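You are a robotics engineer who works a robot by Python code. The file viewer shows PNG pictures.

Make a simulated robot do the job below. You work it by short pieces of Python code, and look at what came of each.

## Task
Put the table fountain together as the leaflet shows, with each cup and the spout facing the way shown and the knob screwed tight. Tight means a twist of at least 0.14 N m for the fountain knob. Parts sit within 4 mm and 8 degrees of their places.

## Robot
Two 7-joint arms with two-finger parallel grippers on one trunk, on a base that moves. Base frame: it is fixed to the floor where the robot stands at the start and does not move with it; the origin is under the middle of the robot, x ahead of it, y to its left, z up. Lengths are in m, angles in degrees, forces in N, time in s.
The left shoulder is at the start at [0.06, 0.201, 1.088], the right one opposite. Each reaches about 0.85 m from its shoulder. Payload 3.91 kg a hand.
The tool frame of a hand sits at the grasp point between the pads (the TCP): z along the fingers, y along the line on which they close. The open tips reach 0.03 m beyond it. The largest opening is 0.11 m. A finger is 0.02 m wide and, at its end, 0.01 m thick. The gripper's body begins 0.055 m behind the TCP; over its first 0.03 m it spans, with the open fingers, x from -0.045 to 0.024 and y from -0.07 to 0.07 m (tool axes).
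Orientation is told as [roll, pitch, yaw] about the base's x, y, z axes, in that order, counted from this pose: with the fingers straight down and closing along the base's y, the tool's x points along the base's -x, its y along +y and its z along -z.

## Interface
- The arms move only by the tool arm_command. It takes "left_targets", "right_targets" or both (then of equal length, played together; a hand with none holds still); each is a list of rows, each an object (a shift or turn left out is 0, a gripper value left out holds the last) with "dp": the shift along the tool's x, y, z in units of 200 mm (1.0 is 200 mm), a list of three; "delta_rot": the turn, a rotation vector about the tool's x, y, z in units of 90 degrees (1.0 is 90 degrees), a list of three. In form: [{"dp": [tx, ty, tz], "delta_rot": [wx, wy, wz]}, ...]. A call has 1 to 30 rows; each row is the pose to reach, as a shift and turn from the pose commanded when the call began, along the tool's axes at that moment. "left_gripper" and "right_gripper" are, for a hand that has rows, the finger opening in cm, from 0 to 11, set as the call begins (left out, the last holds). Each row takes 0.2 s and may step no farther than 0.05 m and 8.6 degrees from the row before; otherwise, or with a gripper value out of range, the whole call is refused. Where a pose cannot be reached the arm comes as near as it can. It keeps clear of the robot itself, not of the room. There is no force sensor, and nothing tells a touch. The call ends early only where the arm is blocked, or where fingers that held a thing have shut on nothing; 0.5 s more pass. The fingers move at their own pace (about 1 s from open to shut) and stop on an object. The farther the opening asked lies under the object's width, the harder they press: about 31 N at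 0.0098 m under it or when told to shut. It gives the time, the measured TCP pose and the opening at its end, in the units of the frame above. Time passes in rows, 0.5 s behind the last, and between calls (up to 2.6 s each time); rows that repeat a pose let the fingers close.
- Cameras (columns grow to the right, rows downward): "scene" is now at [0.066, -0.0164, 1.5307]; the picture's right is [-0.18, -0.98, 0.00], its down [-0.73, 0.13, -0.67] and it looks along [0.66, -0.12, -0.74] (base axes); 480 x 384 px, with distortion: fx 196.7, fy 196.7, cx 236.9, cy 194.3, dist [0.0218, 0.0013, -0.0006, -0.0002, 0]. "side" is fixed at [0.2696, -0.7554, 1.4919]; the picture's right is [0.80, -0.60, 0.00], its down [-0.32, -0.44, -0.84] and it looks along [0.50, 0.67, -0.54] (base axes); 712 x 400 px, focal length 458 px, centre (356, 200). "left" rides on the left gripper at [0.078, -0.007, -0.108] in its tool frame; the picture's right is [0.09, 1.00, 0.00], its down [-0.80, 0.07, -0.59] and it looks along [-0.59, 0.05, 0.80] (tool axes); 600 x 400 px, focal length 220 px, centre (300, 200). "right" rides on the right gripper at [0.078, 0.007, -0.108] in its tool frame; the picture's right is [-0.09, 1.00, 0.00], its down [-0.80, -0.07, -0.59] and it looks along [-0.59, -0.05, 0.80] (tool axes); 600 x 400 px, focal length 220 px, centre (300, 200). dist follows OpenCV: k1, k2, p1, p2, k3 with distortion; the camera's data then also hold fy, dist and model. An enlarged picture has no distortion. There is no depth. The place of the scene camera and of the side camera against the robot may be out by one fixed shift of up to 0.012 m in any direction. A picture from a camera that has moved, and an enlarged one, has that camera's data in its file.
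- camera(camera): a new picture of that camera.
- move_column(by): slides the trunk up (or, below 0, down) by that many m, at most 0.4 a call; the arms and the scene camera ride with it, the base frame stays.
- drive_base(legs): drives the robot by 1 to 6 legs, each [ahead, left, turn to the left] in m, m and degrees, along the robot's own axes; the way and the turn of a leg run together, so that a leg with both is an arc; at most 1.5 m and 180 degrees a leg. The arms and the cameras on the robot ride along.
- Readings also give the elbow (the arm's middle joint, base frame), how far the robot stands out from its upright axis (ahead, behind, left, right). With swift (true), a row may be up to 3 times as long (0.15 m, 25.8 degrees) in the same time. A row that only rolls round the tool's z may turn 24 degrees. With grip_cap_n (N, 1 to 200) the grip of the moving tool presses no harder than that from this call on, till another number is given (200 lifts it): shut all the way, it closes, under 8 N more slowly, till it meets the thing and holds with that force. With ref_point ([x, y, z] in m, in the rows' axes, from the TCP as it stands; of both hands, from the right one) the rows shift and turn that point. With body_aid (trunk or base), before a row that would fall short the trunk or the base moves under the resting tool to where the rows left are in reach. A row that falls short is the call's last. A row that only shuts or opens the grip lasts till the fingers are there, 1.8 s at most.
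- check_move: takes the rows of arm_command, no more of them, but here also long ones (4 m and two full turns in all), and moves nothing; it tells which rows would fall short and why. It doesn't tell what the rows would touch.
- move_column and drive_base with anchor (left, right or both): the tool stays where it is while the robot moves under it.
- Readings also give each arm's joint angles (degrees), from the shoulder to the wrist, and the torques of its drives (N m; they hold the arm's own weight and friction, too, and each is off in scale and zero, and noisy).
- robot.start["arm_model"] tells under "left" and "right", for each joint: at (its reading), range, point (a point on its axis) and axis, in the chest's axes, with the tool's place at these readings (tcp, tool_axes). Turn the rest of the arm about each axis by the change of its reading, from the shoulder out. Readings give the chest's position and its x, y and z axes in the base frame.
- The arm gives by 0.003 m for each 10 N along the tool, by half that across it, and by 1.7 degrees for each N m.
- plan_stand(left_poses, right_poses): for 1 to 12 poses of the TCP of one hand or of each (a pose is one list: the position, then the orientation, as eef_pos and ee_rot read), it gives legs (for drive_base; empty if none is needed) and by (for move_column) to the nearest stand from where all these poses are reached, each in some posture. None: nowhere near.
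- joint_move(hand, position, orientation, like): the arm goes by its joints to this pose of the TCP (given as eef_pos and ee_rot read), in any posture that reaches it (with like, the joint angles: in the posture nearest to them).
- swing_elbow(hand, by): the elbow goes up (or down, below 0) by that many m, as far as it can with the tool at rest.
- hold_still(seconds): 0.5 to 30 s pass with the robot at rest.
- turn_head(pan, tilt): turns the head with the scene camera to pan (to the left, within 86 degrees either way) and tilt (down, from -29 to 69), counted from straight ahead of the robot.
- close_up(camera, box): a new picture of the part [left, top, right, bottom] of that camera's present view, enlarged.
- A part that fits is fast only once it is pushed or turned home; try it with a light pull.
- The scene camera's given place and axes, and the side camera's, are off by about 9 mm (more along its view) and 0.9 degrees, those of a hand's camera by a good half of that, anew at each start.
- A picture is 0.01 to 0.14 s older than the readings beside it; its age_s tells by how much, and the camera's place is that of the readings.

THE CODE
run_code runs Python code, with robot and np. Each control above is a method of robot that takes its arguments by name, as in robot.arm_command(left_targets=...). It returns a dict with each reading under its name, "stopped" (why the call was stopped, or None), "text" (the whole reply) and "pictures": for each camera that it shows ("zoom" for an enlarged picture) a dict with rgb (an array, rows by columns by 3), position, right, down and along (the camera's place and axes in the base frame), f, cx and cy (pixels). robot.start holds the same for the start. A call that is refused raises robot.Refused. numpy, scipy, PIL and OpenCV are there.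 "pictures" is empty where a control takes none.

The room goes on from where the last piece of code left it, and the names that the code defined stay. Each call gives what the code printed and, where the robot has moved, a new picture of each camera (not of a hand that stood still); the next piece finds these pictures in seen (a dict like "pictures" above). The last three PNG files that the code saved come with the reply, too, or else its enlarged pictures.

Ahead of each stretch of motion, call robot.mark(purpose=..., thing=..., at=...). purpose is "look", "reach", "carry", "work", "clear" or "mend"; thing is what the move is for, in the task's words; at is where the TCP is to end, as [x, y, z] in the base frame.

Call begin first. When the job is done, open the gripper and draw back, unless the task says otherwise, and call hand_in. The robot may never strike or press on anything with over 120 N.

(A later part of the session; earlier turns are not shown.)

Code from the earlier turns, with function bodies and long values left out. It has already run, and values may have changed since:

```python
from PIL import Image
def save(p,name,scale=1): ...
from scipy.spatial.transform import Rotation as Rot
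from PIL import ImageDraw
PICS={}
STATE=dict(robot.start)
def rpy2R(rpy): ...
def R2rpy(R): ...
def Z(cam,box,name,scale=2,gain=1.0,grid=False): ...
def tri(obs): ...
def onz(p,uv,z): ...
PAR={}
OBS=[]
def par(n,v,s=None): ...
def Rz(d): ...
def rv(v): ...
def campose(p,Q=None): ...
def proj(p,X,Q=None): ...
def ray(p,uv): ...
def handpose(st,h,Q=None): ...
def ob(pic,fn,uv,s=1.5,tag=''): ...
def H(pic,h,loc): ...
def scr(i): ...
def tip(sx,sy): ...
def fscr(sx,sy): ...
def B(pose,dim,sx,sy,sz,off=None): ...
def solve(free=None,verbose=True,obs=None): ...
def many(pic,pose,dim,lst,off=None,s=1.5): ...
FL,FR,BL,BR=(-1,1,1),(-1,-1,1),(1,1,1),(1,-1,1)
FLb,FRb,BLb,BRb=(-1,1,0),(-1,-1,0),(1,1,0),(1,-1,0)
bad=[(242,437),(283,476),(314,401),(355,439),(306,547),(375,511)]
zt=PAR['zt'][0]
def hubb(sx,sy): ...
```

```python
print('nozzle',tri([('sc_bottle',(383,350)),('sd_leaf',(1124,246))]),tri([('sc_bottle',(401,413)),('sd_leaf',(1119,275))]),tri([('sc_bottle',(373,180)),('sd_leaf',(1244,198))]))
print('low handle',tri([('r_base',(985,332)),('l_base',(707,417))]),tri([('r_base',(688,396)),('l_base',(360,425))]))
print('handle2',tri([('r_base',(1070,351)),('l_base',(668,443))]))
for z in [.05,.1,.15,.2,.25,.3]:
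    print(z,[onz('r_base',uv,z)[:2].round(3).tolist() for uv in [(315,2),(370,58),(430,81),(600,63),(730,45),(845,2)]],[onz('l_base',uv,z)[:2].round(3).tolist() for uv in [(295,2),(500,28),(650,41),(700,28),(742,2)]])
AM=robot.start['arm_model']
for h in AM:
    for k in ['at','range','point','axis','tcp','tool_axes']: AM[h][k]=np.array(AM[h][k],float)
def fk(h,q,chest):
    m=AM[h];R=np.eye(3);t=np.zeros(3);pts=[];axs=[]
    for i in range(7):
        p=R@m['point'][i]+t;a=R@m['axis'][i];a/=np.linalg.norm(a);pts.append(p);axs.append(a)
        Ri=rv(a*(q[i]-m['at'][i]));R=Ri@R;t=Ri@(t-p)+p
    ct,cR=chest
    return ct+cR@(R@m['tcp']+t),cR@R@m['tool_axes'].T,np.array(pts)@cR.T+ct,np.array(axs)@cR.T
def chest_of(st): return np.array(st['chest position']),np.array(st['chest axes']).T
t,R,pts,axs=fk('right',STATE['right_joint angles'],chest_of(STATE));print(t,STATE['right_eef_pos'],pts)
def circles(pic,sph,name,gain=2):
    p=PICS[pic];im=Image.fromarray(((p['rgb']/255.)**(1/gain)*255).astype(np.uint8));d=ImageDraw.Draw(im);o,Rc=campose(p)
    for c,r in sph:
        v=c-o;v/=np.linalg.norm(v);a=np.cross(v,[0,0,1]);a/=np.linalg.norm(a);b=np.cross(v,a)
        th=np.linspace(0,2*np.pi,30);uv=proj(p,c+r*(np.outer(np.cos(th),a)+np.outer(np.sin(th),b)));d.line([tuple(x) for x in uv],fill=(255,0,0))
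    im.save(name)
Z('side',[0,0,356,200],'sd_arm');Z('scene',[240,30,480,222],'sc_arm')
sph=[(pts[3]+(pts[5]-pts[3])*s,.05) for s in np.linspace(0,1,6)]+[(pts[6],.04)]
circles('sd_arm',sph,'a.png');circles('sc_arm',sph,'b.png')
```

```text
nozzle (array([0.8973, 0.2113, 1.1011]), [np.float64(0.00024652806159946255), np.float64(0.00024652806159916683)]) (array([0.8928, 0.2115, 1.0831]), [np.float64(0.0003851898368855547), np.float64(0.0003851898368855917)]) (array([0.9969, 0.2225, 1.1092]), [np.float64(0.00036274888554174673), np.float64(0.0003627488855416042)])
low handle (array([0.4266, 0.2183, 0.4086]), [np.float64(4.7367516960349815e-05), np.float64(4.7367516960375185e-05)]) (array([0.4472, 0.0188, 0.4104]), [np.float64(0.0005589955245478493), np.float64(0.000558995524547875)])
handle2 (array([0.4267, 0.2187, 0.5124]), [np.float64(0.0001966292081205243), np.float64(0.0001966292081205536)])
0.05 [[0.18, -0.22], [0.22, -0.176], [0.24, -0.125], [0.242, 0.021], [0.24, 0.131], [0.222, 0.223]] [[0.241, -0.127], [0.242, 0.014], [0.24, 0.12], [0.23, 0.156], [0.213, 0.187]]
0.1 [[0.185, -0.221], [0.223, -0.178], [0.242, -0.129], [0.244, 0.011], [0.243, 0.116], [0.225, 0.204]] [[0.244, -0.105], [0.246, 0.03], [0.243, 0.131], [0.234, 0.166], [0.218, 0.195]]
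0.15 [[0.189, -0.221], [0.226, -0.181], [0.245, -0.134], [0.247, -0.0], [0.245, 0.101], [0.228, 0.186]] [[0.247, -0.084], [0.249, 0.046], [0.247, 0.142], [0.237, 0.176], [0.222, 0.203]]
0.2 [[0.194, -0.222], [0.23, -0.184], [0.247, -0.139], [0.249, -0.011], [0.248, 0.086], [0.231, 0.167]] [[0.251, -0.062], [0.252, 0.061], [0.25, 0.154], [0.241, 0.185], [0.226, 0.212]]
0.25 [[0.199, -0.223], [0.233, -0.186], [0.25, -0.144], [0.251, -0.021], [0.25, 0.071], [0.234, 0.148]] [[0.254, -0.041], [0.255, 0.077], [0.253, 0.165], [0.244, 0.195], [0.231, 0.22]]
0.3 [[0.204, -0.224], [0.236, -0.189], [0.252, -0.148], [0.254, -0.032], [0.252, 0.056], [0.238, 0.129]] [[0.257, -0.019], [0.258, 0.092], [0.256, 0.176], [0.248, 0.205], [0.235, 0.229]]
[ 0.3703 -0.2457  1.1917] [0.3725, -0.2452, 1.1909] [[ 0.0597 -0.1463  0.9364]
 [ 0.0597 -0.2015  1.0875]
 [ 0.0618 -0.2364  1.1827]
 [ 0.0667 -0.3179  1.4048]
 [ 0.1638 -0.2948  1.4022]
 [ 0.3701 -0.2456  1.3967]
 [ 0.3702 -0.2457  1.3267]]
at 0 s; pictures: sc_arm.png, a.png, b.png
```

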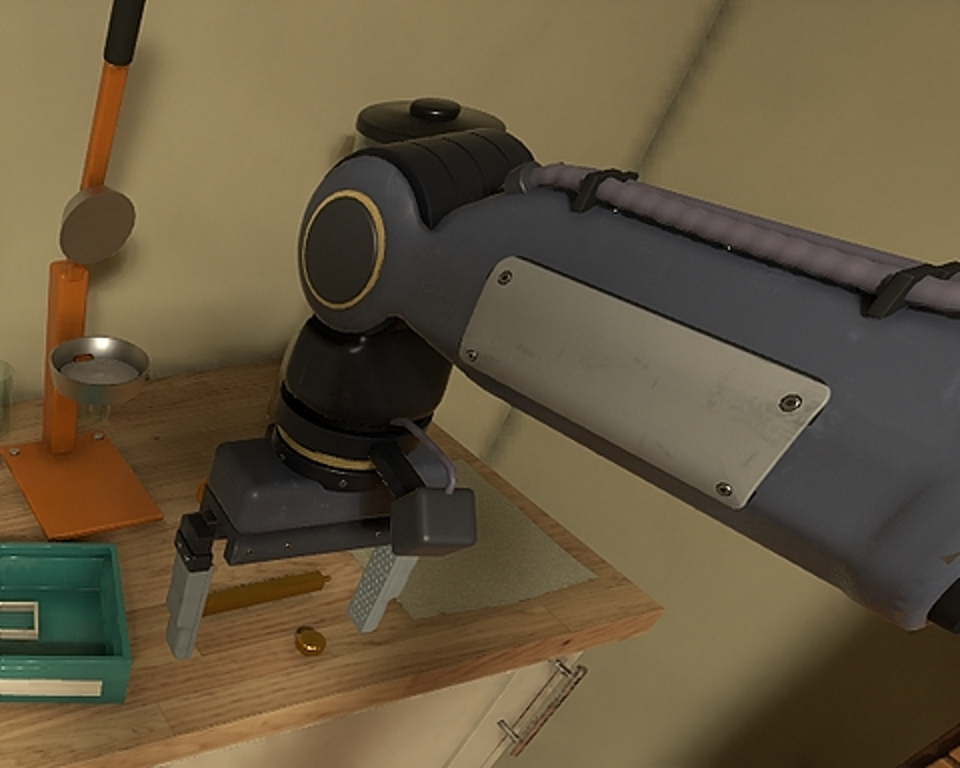

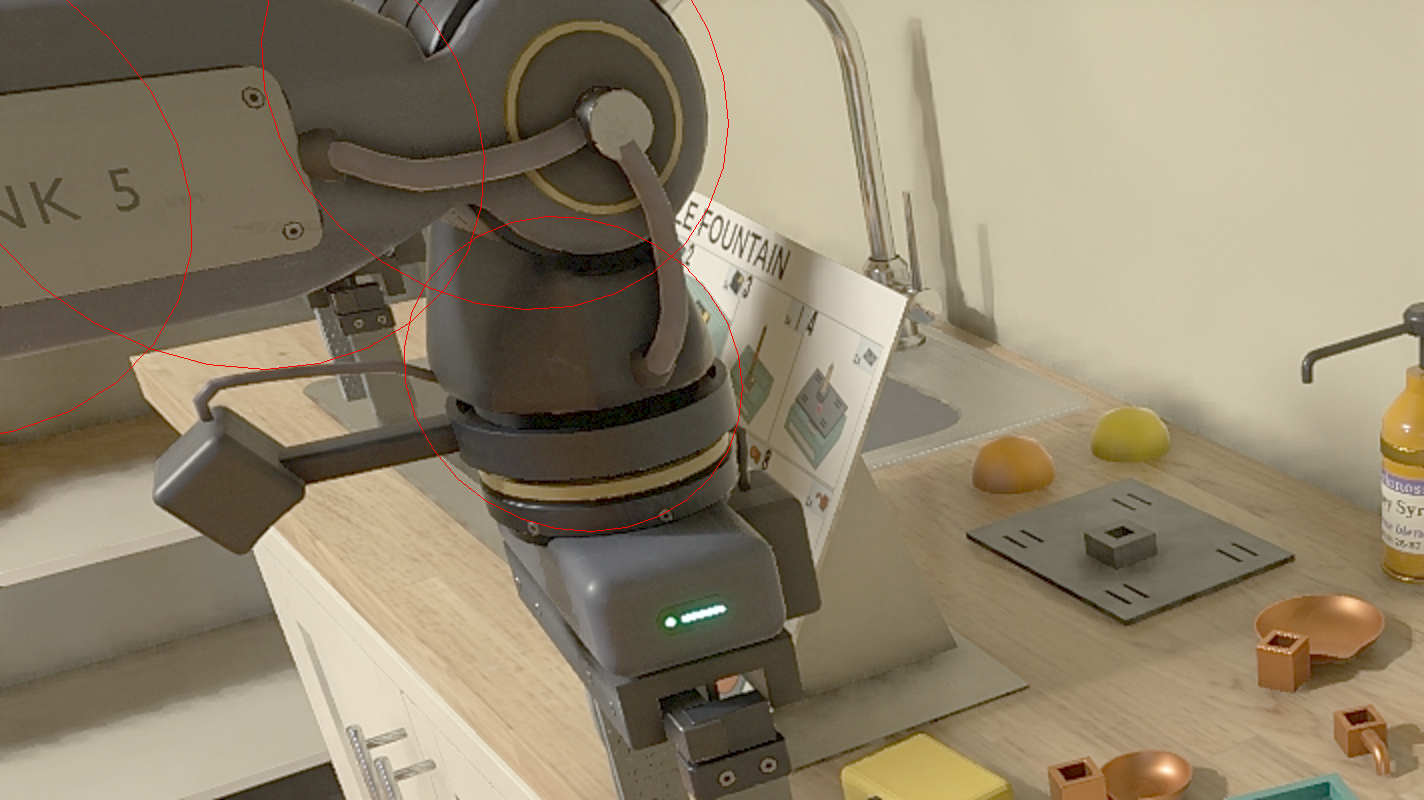

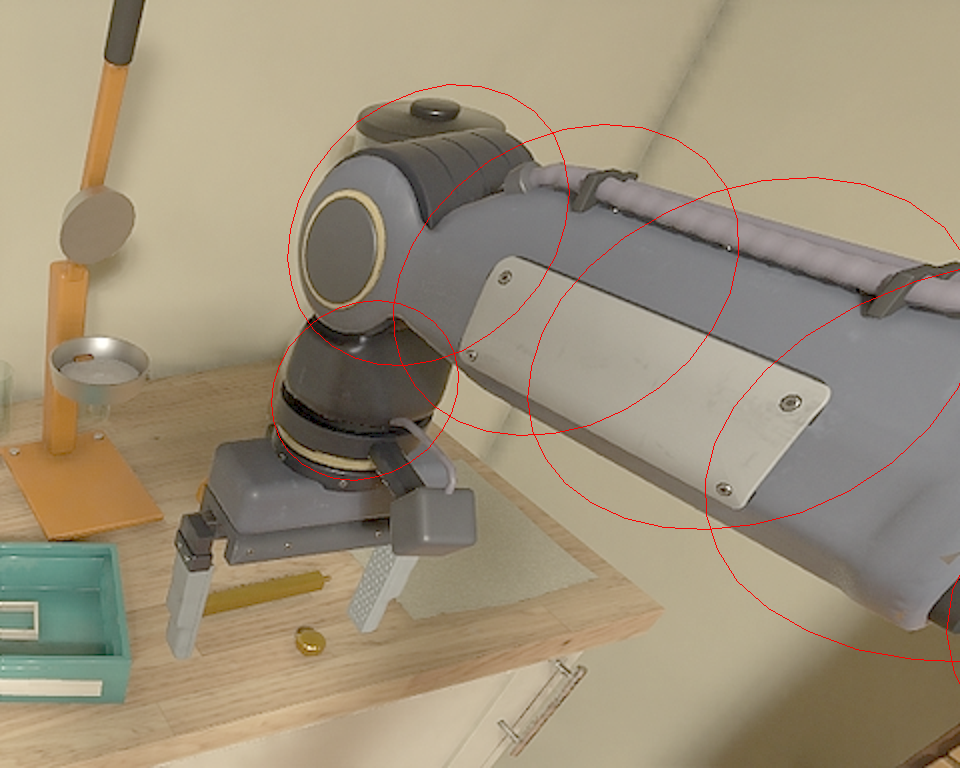

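```python
nrm=np.array([np.cos(np.radians(6.0)),np.sin(np.radians(6.0)),0])
for o in [[('r_base',(946,398)),('l_base',(684,487))],[('r_base',(1093,293)),('l_base',(1066,422))]]:
    X,e=tri(o);print('cabinet',X,X@nrm,e)
def ori(yaw,tilt=0):
    # tilt>0: fingers lean toward the camera side (camera ends on top); tilt<0: fingers point away from it
    return rpy2R([0,tilt,yaw])
def ik(h,q,t,R,chest,it=60,pull=0.0):
    q=np.array(q,float);rg=AM[h]['range']
    for _ in range(it):
        t1,R1,pts,axs=fk(h,q,chest)
        e=np.r_[t-t1,0.3*Rot.from_matrix(R@R1.T).as_rotvec()]
        if np.linalg.norm(e)<1e-4:break
        J=np.r_[np.cross(axs,t1-pts).T,0.3*axs.T]
        dq=np.degrees(J.T@np.linalg.solve(J@J.T+1e-4*np.eye(6),e))
        q=np.clip(q+dq*min(1,8/np.abs(dq).max()),rg[:,0],rg[:,1])
    return q,np.linalg.norm(e)
def seg(a,b,n): return np.linspace(np.array(a,float),np.array(b,float),n)
def cyl(c,r,z0,z1,n=16,m=8): return np.array([[c[0]+r*np.cos(a),c[1]+r*np.sin(a),z] for a in np.linspace(0,2*np.pi,n,endpoint=False) for z in np.linspace(z0,z1,m)])
ld=np.array([-.024,.39,0])
OBST={'leaflet':np.concatenate([seg(np.array([.4983,.2311,.915])+s*ld,np.array([.6474,.2401,1.1766])+s*ld,30) for s in np.linspace(0,1,30)]+[seg(np.array([.675,.31,.915])+s*ld,np.array([.60,.31,1.11])+s*ld,20) for s in np.linspace(0,.6,15)]),
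'bottle':np.concatenate([seg([.893,.211,1.104],[1,.222,1.11],20),seg([.89,.211,1.08],[.89,.211,1.104],4),cyl([1.0,.225],.036,.91,1.04)]),
'press':np.concatenate([cyl([.8514,-.2764],.06,1.06,1.1),cyl([.8856,-.2735],.05,1.17,1.27),cyl([.86,-.272],.03,1.27,1.5),cyl([.94,-.265],.03,.91,1.2)]),
'wall':np.concatenate([seg([1.1,-.35,z],[1.025,.47,z],40) for z in np.linspace(.92,1.5,25)]),
'orange':cyl([.7965,-.4576],.036,.92,.98),'lemon':cyl([1.0,-.042],.032,.92,.95),'blender':cyl([.947,-.66],.1,.92,1.35,24,15)}
def bodysph(h,q,chest):
    t,R,pts,axs=fk(h,q,chest);S=[]
    for p in seg(pts[1],pts[3],8):S.append([*p,.055])
    for p,r in zip(seg(pts[3],pts[5],14),np.linspace(.052,.038,14)):S.append([*p,r])
    S.append([*pts[5],.048])
    L=[[0,0,z,.04] for z in(-.17,-.14,-.11)]+[[0,y,z,.028] for y in(-.04,-.02,0,.02,.04) for z in(-.07,-.09)]+[[-.03,0,-.085,.025],[.088,0,-.122,.026],[.055,0,-.125,.012]]
    for l in L:S.append([*(t+R@l[:3]),l[3]])
    return np.array(S)
def clear(S):
    return {k:round(float((np.linalg.norm(S[:,None,:3]-v[None],axis=2)-S[:,3:4]).min()),3) for k,v in OBST.items()}
def interp(t0,Ra,t1,Rb,n):
    w=Rot.from_matrix(Rb@Ra.T).as_rotvec(degrees=True)
    return [(t0+(t1-t0)*s,rv(w*s)@Ra) for s in np.linspace(0,1,n+1)[1:]]
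def tipP(tip,R): return np.array(tip)-R[:,2]*0.03,R
ris=np.array([.649,-.1255])
keys=[('pump',tipP([.519,.101,.93],ori(8.7))),('pump in',tipP([.647,-.135,.935],ori(78.2))),('up',tipP([.647,-.135,1.05],ori(0))),
('riser',tipP([.644,-.455,.917],ori(-83.8,20))),('riser up',tipP([.64,-.35,1.15],ori(-60,-20))),('riser in',tipP([*ris,1.06],ori(-11.8,-70))),('x',tipP([.65,0,1.15],ori(-11.8,-20))),
('pre plate',tipP([.79,.2,1.0],ori(-82.6,30))),('plate hi',tipP([.834,.38,.98],ori(-82.6,30))),('plate',tipP([.834,.38,.924],ori(-82.6,30))),('plate out',tipP([.78,.1,1.0],ori(-82.6,30))),('plate turn',tipP([.7,-.04,1.13],ori(0,30))),('plate over',tipP([*ris,1.13],ori(78.2,30))),('plate in',tipP([*ris,.975],ori(78.2,30))),
('cupL',tipP([.828,.151,.928],ori(31.8,-42))),('cupL over',tipP([*ris,1.13],ori(-101.8,-42))),('cupL in',tipP([*ris,1.0],ori(-101.8,-42))),
('cupM',tipP([.907,-.049,.925],ori(21.6))),('cupM over',tipP([*ris,1.13],ori(-11.8))),('cupS',tipP([.645,.087,.925],ori(-8))),('cupS over',tipP([*ris,1.13],ori(78.2))),
('spout',tipP([.821,.055,.916],ori(76.6))),('x',tipP([.75,0,1.1],ori(0))),('spout over',tipP([*ris,1.13],ori(-101.8))),('knob',tipP([.5575,-.433,.915],ori(0))),('knob over',tipP([*ris,1.11],ori(120)))]
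def simulate(keys,chest,q=None,h='right'):
    q=np.array(STATE[h+'_joint angles'] if q is None else q);t,R,_,_=fk(h,q,chest)
    for n,(t1,R1) in keys:
        for a,b in interp(t,R,t1,R1,12): q,e=ik(h,q,a,b,chest)
        t,R=t1,R1;c=clear(bodysph(h,q,chest))
        print('%-10s'%n,q.round().astype(int),'e%.3f'%e,fk(h,q,chest)[2][3].round(2),{k:v for k,v in c.items() if v<.08})
for bx,by,hd in [(.142,.10,31)]:
    print(bx,by,hd);simulate(keys,(np.array([bx,by,1.0873]),Rz(hd)))
```

```text
cabinet [0.4651 0.2021 0.4078] 0.48369925172283645 [np.float64(0.0004254117531172897), np.float64(0.0004254117531173987)]
cabinet [0.441  0.4374 0.1527] 0.4842806936004502 [np.float64(0.0009230334156846785), np.float64(0.0009230334156846433)]
0.142 0.1 31
pump       [  4  16  12 130 -35  44  58] e0.000 [ 0.43 -0.1   1.39] {'leaflet': 0.076}
pump in    [ 46  12   6 110 -23  47 -73] e0.000 [ 0.42 -0.16  1.38] {}
up         [ 39   1   4 101 -18  68   1] e0.000 [ 0.36 -0.14  1.4 ] {}
riser      [ 79  46 -16  41  20  92  25] e0.000 [ 0.49 -0.28  1.22] {'orange': 0.055}
riser up   [ 45  -5 -13  85 -23  66  35] e0.000 [ 0.33 -0.14  1.41] {}
riser in   [128 -45  64 152 -29 -56  43] e0.014 [0.37 0.11 1.38] {}
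x          [ 38  -9  35 104 -29  68  45] e0.000 [ 0.3  -0.14  1.41] {}
pre plate  [ 30  44  34  69 -16  63 111] e0.000 [ 0.57 -0.11  1.28] {'bottle': 0.049}
plate hi   [  4  72  29  21 -21  77 117] e0.000 [0.6  0.08 1.18] {'leaflet': 0.058, 'bottle': 0.056}
plate      [  7  75  29  26 -21  70 116] e0.000 [0.61 0.07 1.16] {'leaflet': 0.068, 'bottle': 0.023}
plate out  [ 45  37  37  76 -12  64 101] e0.000 [ 0.54 -0.16  1.29] {}
plate turn [ 25  30   9  55 -17 115  14] e0.022 [ 0.51 -0.11  1.34] {}
plate over [ 15   7   3  92 -45  96 -54] e0.000 [ 0.39 -0.13  1.4 ] {}
plate in   [ 20  18  -1 107 -49  72 -40] e0.000 [ 0.46 -0.11  1.38] {}
cupL       [  5  36 -11 101 -30  -1  10] e0.000 [ 0.52 -0.04  1.34] {}
cupL over  [ -43   63 -112   93   10   77   75] e0.000 [0.41 0.19 1.3 ] {}
cupL in    [-37  71 -99 104  19  62  81] e0.000 [0.44 0.21 1.26] {}
cupM       [ 16  58 -38  38  15  78 -27] e0.000 [ 0.6  -0.02  1.23] {'lemon': 0.067}
cupM over  [-34  -5 -57  91 -23  84  20] e0.000 [ 0.34 -0.17  1.4 ] {}
cupS       [-28  32 -45 109   3  43  26] e0.000 [0.44 0.02 1.39] {}
cupS over  [-21  -4 -46  91 -21  83 -72] e0.000 [ 0.34 -0.16  1.4 ] {}
spout      [ -3  49 -38  68  11  61 -72] e0.000 [0.55 0.03 1.3 ] {}
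x          [-27  31 -67  74  12  81  -3] e0.000 [0.44 0.02 1.39] {}
spout over [ -47   32 -113   91   21   83   69] e0.000 [0.39 0.04 1.4 ] {}
knob       [ -48  -40 -106   86  -50   66  -23] e0.000 [ 0.29 -0.32  1.28] {}
knob over  [-69 -25 -72  94 -44  93 -93] e0.000 [ 0.37 -0.27  1.33] {}
at 0 s; pictures: none, as the robot has not moved
```

```python
def upd(r):
    for k,v in r.items():
        if k not in('pictures',): STATE[k]=v
    for k in('left_R','right_R'): STATE.pop(k,None)
    return r
robot.mark(purpose='reach',thing='pump',at=[.592,.115,1.19])
r=upd(robot.drive_base(legs=[[.171,.042,36]]));print(r['text'])
robot.mark(purpose='look',thing='fountain basin and parts',at=list(STATE['right_eef_pos']))
r=upd(robot.turn_head(pan=-54,tilt=48));print(r['text'])
```

```text
clock: 2.4
left_eef_pos: [0.2326, 0.6448, 1.1408]
left_ee_rot: [0.0, 0.1, 35.8]
left_finger_gap: 0.1101
left_joint angles: [16.2, 5.7, 0.1, 89.0, -19.5, 80.2, -13.6]
left_joint torques: [-3.0, -8.23, 2.06, -6.38, 0.0, -0.01, 0.04]
left_elbow: [0.0323, 0.4103, 1.4002]
right_eef_pos: [0.5906, 0.1121, 1.1921]
right_ee_rot: [0.0, 0.1, 35.7]
right_finger_gap: 0.1098
right_joint angles: [5.0, 1.2, 17.1, 94.8, -20.0, 88.6, 13.5]
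right_joint torques: [-2.09, -6.46, 2.07, -5.97, -0.04, -0.03, 0.02]
right_elbow: [0.3895, -0.1253, 1.404]
trunk travel left (down, up): [-0.532, 0.058]
robot x, y, heading: [0.1474, 0.0928, 35.9]
stands out: [0.438, 0.287, 0.468, 0.386]
chest position: [0.1479, 0.0936, 1.0879]
chest axes: [[0.8111, 0.5849, -0.0013], [-0.5849, 0.8111, -0.0003], [0.0009, 0.001, 1.0]]
head pan, tilt: [-10.1, 47.8]
clock: 3.9
left_eef_pos: [0.2328, 0.6446, 1.1408]
left_ee_rot: [0.0, 0.1, 35.8]
left_finger_gap: 0.1101
left_joint angles: [16.2, 5.7, 0.1, 89.0, -19.5, 80.2, -13.6]
left_joint torques: [-2.88, -8.57, 1.99, -6.0, 0.03, -0.04, 0.0]
left_elbow: [0.0344, 0.4155, 1.4022]
right_eef_pos: [0.5906, 0.1118, 1.1921]
right_ee_rot: [0.0, 0.1, 35.6]
right_finger_gap: 0.1098
right_joint angles: [5.0, 1.2, 17.1, 94.7, -20.0, 88.6, 13.5]
right_joint torques: [-2.21, -6.78, 2.12, -5.75, -0.05, 0.0, 0.0]
right_elbow: [0.3895, -0.1253, 1.404]
trunk travel left (down, up): [-0.532, 0.058]
robot x, y, heading: [0.1473, 0.0927, 35.9]
stands out: [0.438, 0.287, 0.468, 0.386]
chest position: [0.1477, 0.0934, 1.0879]
chest axes: [[0.8114, 0.5846, -0.0012], [-0.5846, 0.8114, -0.0002], [0.0008, 0.0009, 1.0]]
head pan, tilt: [-54.0, 48.0]
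at 4 s; pictures: scene, right, left, side
```

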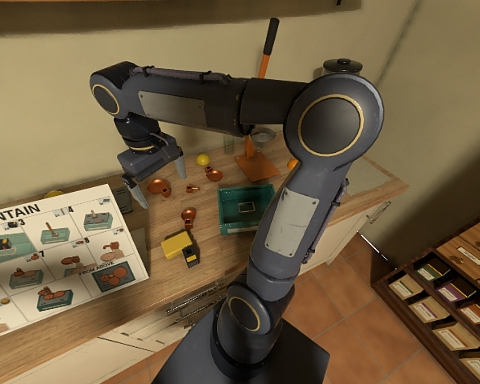

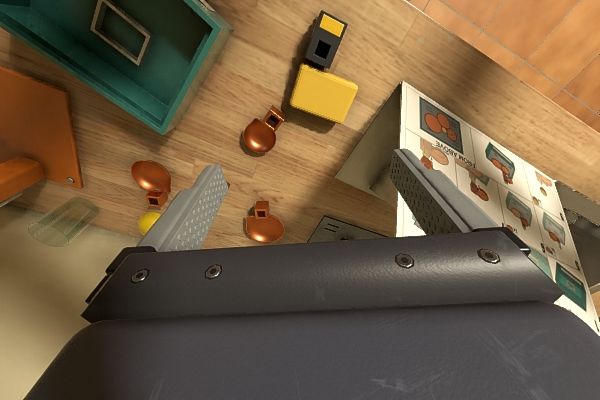

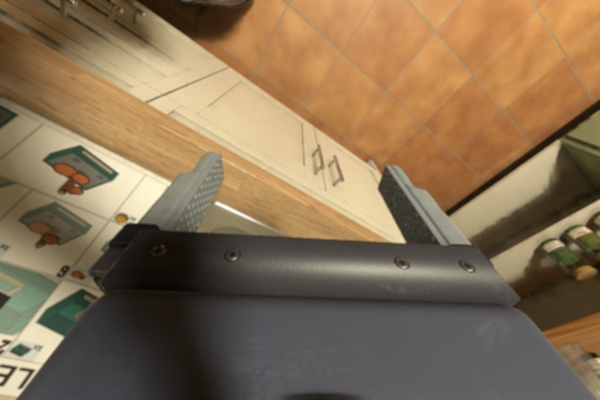

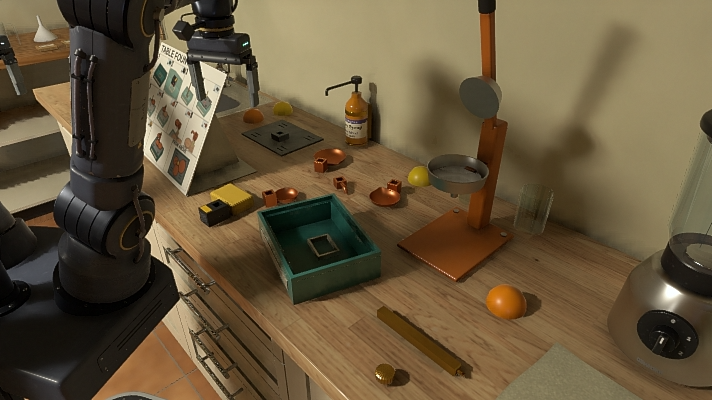

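```python
Z('scene',[150,270,280,374],'sc_trunk',gain=2)
Z('side',[90,230,270,340],'sd_trunk',gain=2)
Z('left',[0,160,150,360],'l_leaf',gain=1.6)
Image.open('l_leaf.png').rotate(180).save('l_leaf.png')
```

```text
at 4 s; pictures: sc_trunk.png, sd_trunk.png, l_leaf.png
```

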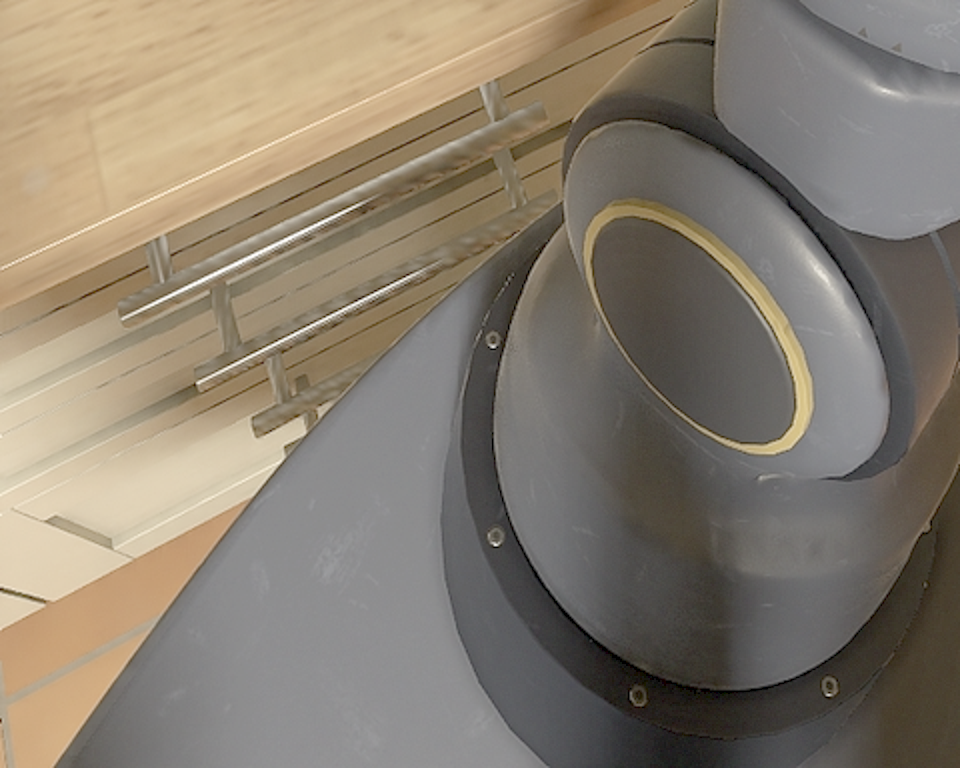

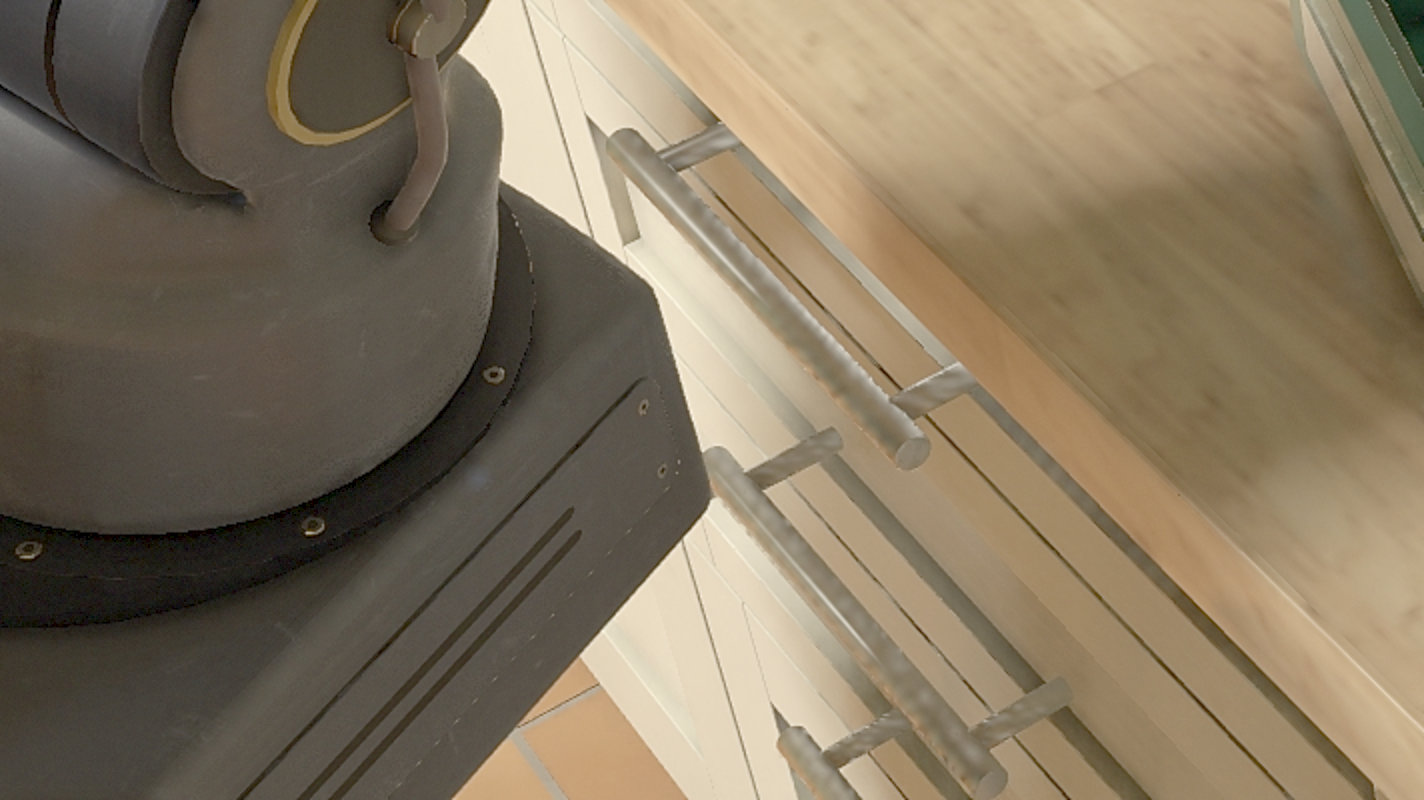

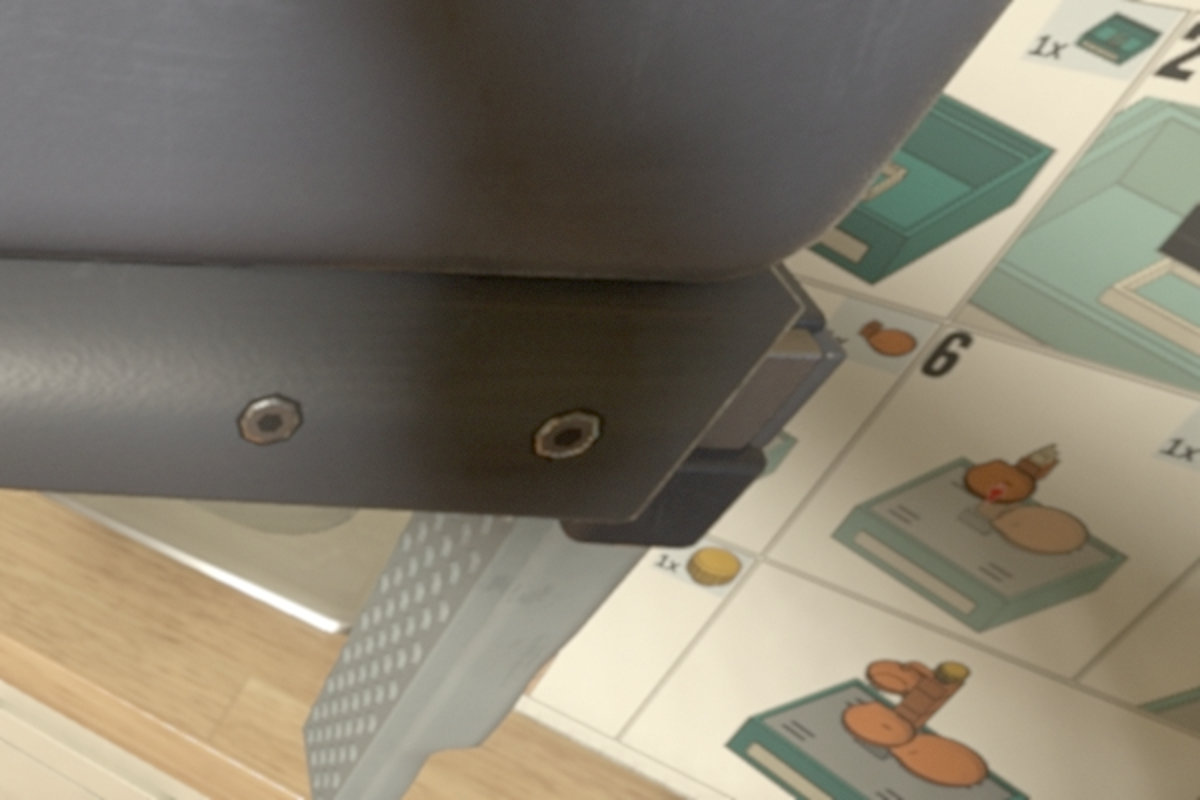

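```python
Z('right',[265,0,385,80],'r1_pump',gain=1.7)
Z('right',[40,0,250,140],'r1_basin',gain=1.8)
Z('right',[115,95,355,255],'r1_cups',gain=1.6)
```

```text
at 4 s; pictures: r1_pump.png, r1_basin.png, r1_cups.png
```

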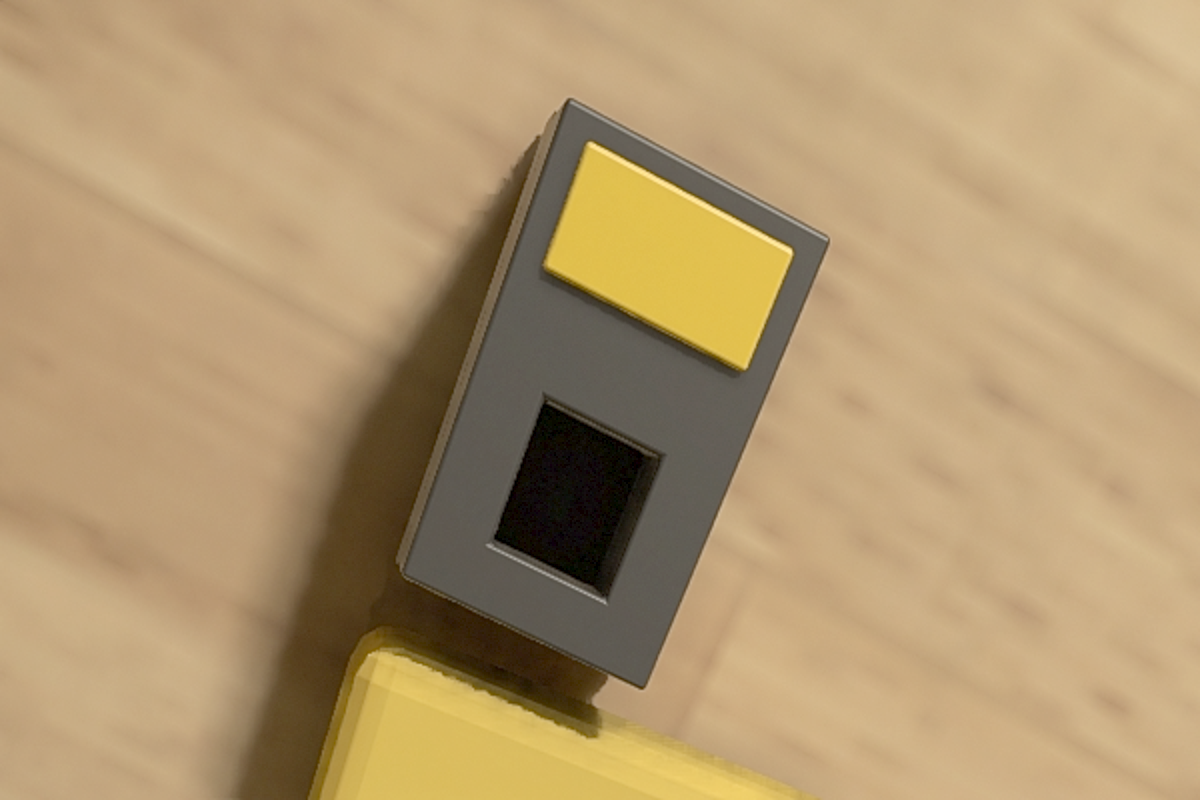

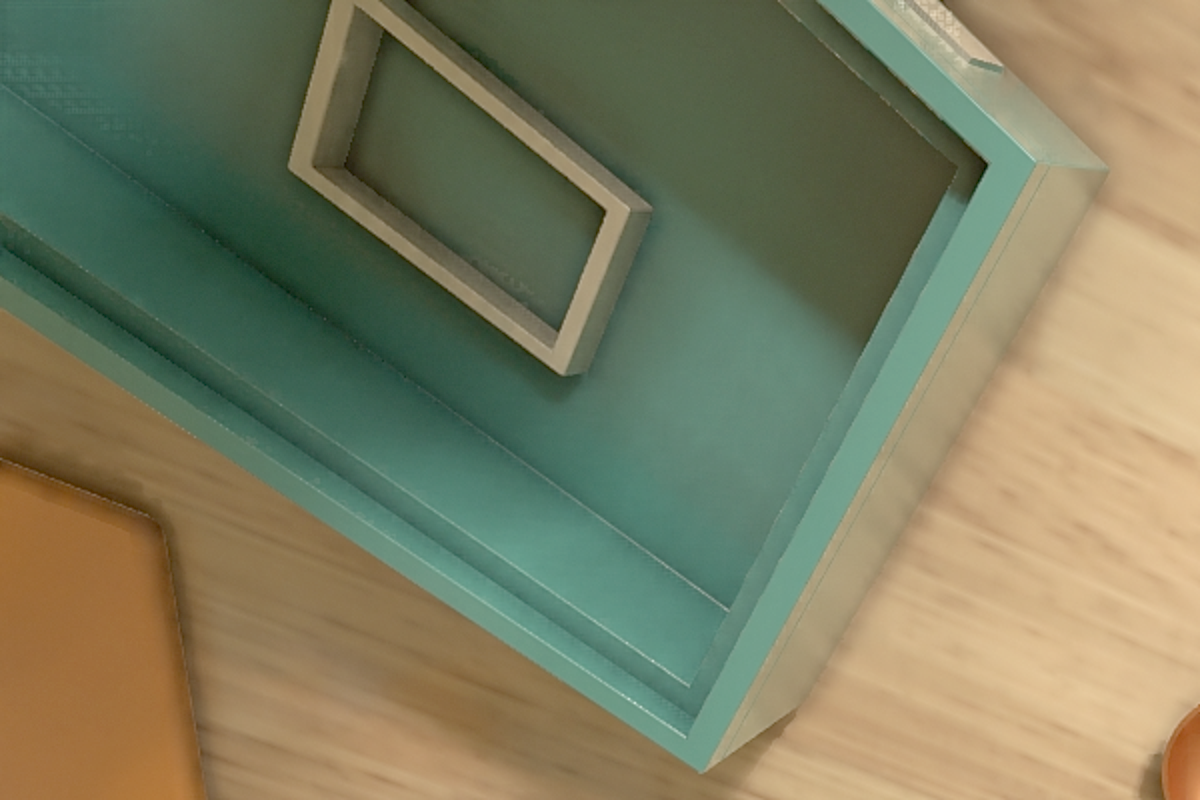

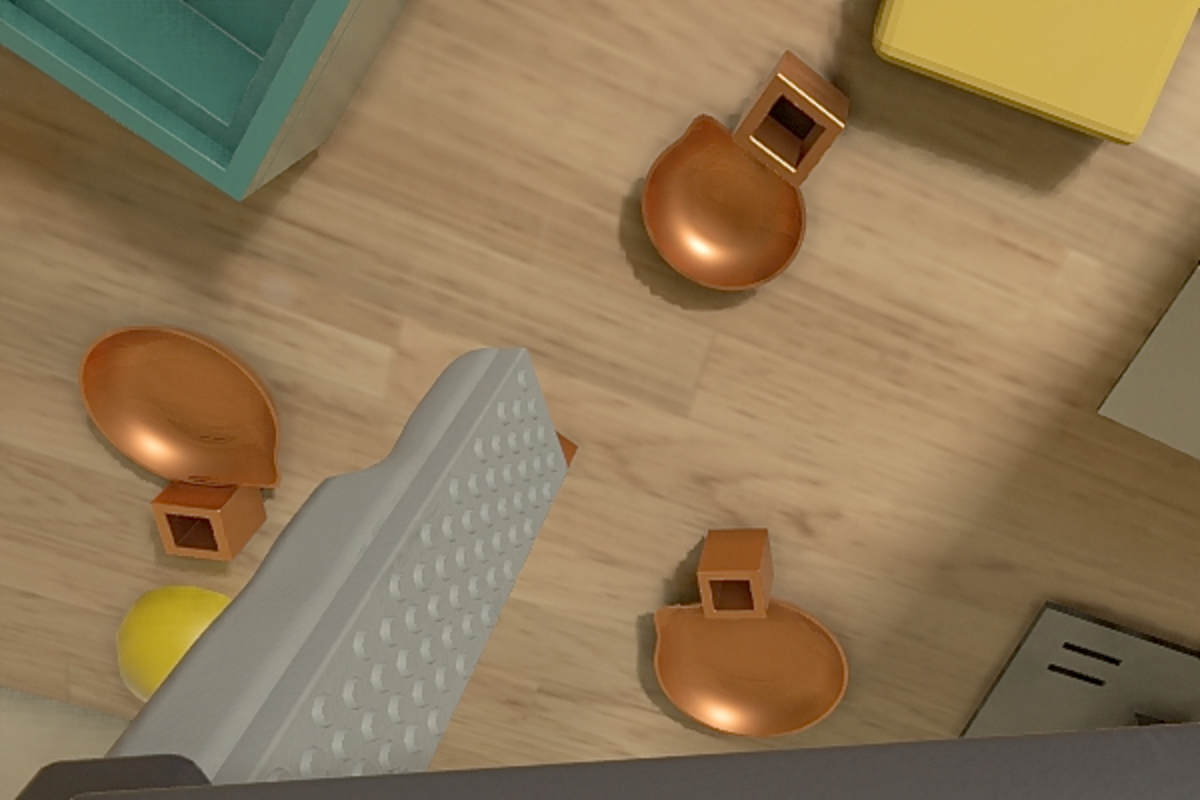

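```python
Z('scene',[160,170,290,274],'sc1_basin',scale=2.5,gain=1.8)
Z('scene',[110,120,230,216],'sc1_hand',scale=2.5,gain=1.8)
Z('side',[160,20,320,110],'sd1_hand',gain=2)
```

```text
at 4 s; pictures: sc1_basin.png, sc1_hand.png, sd1_hand.png
```

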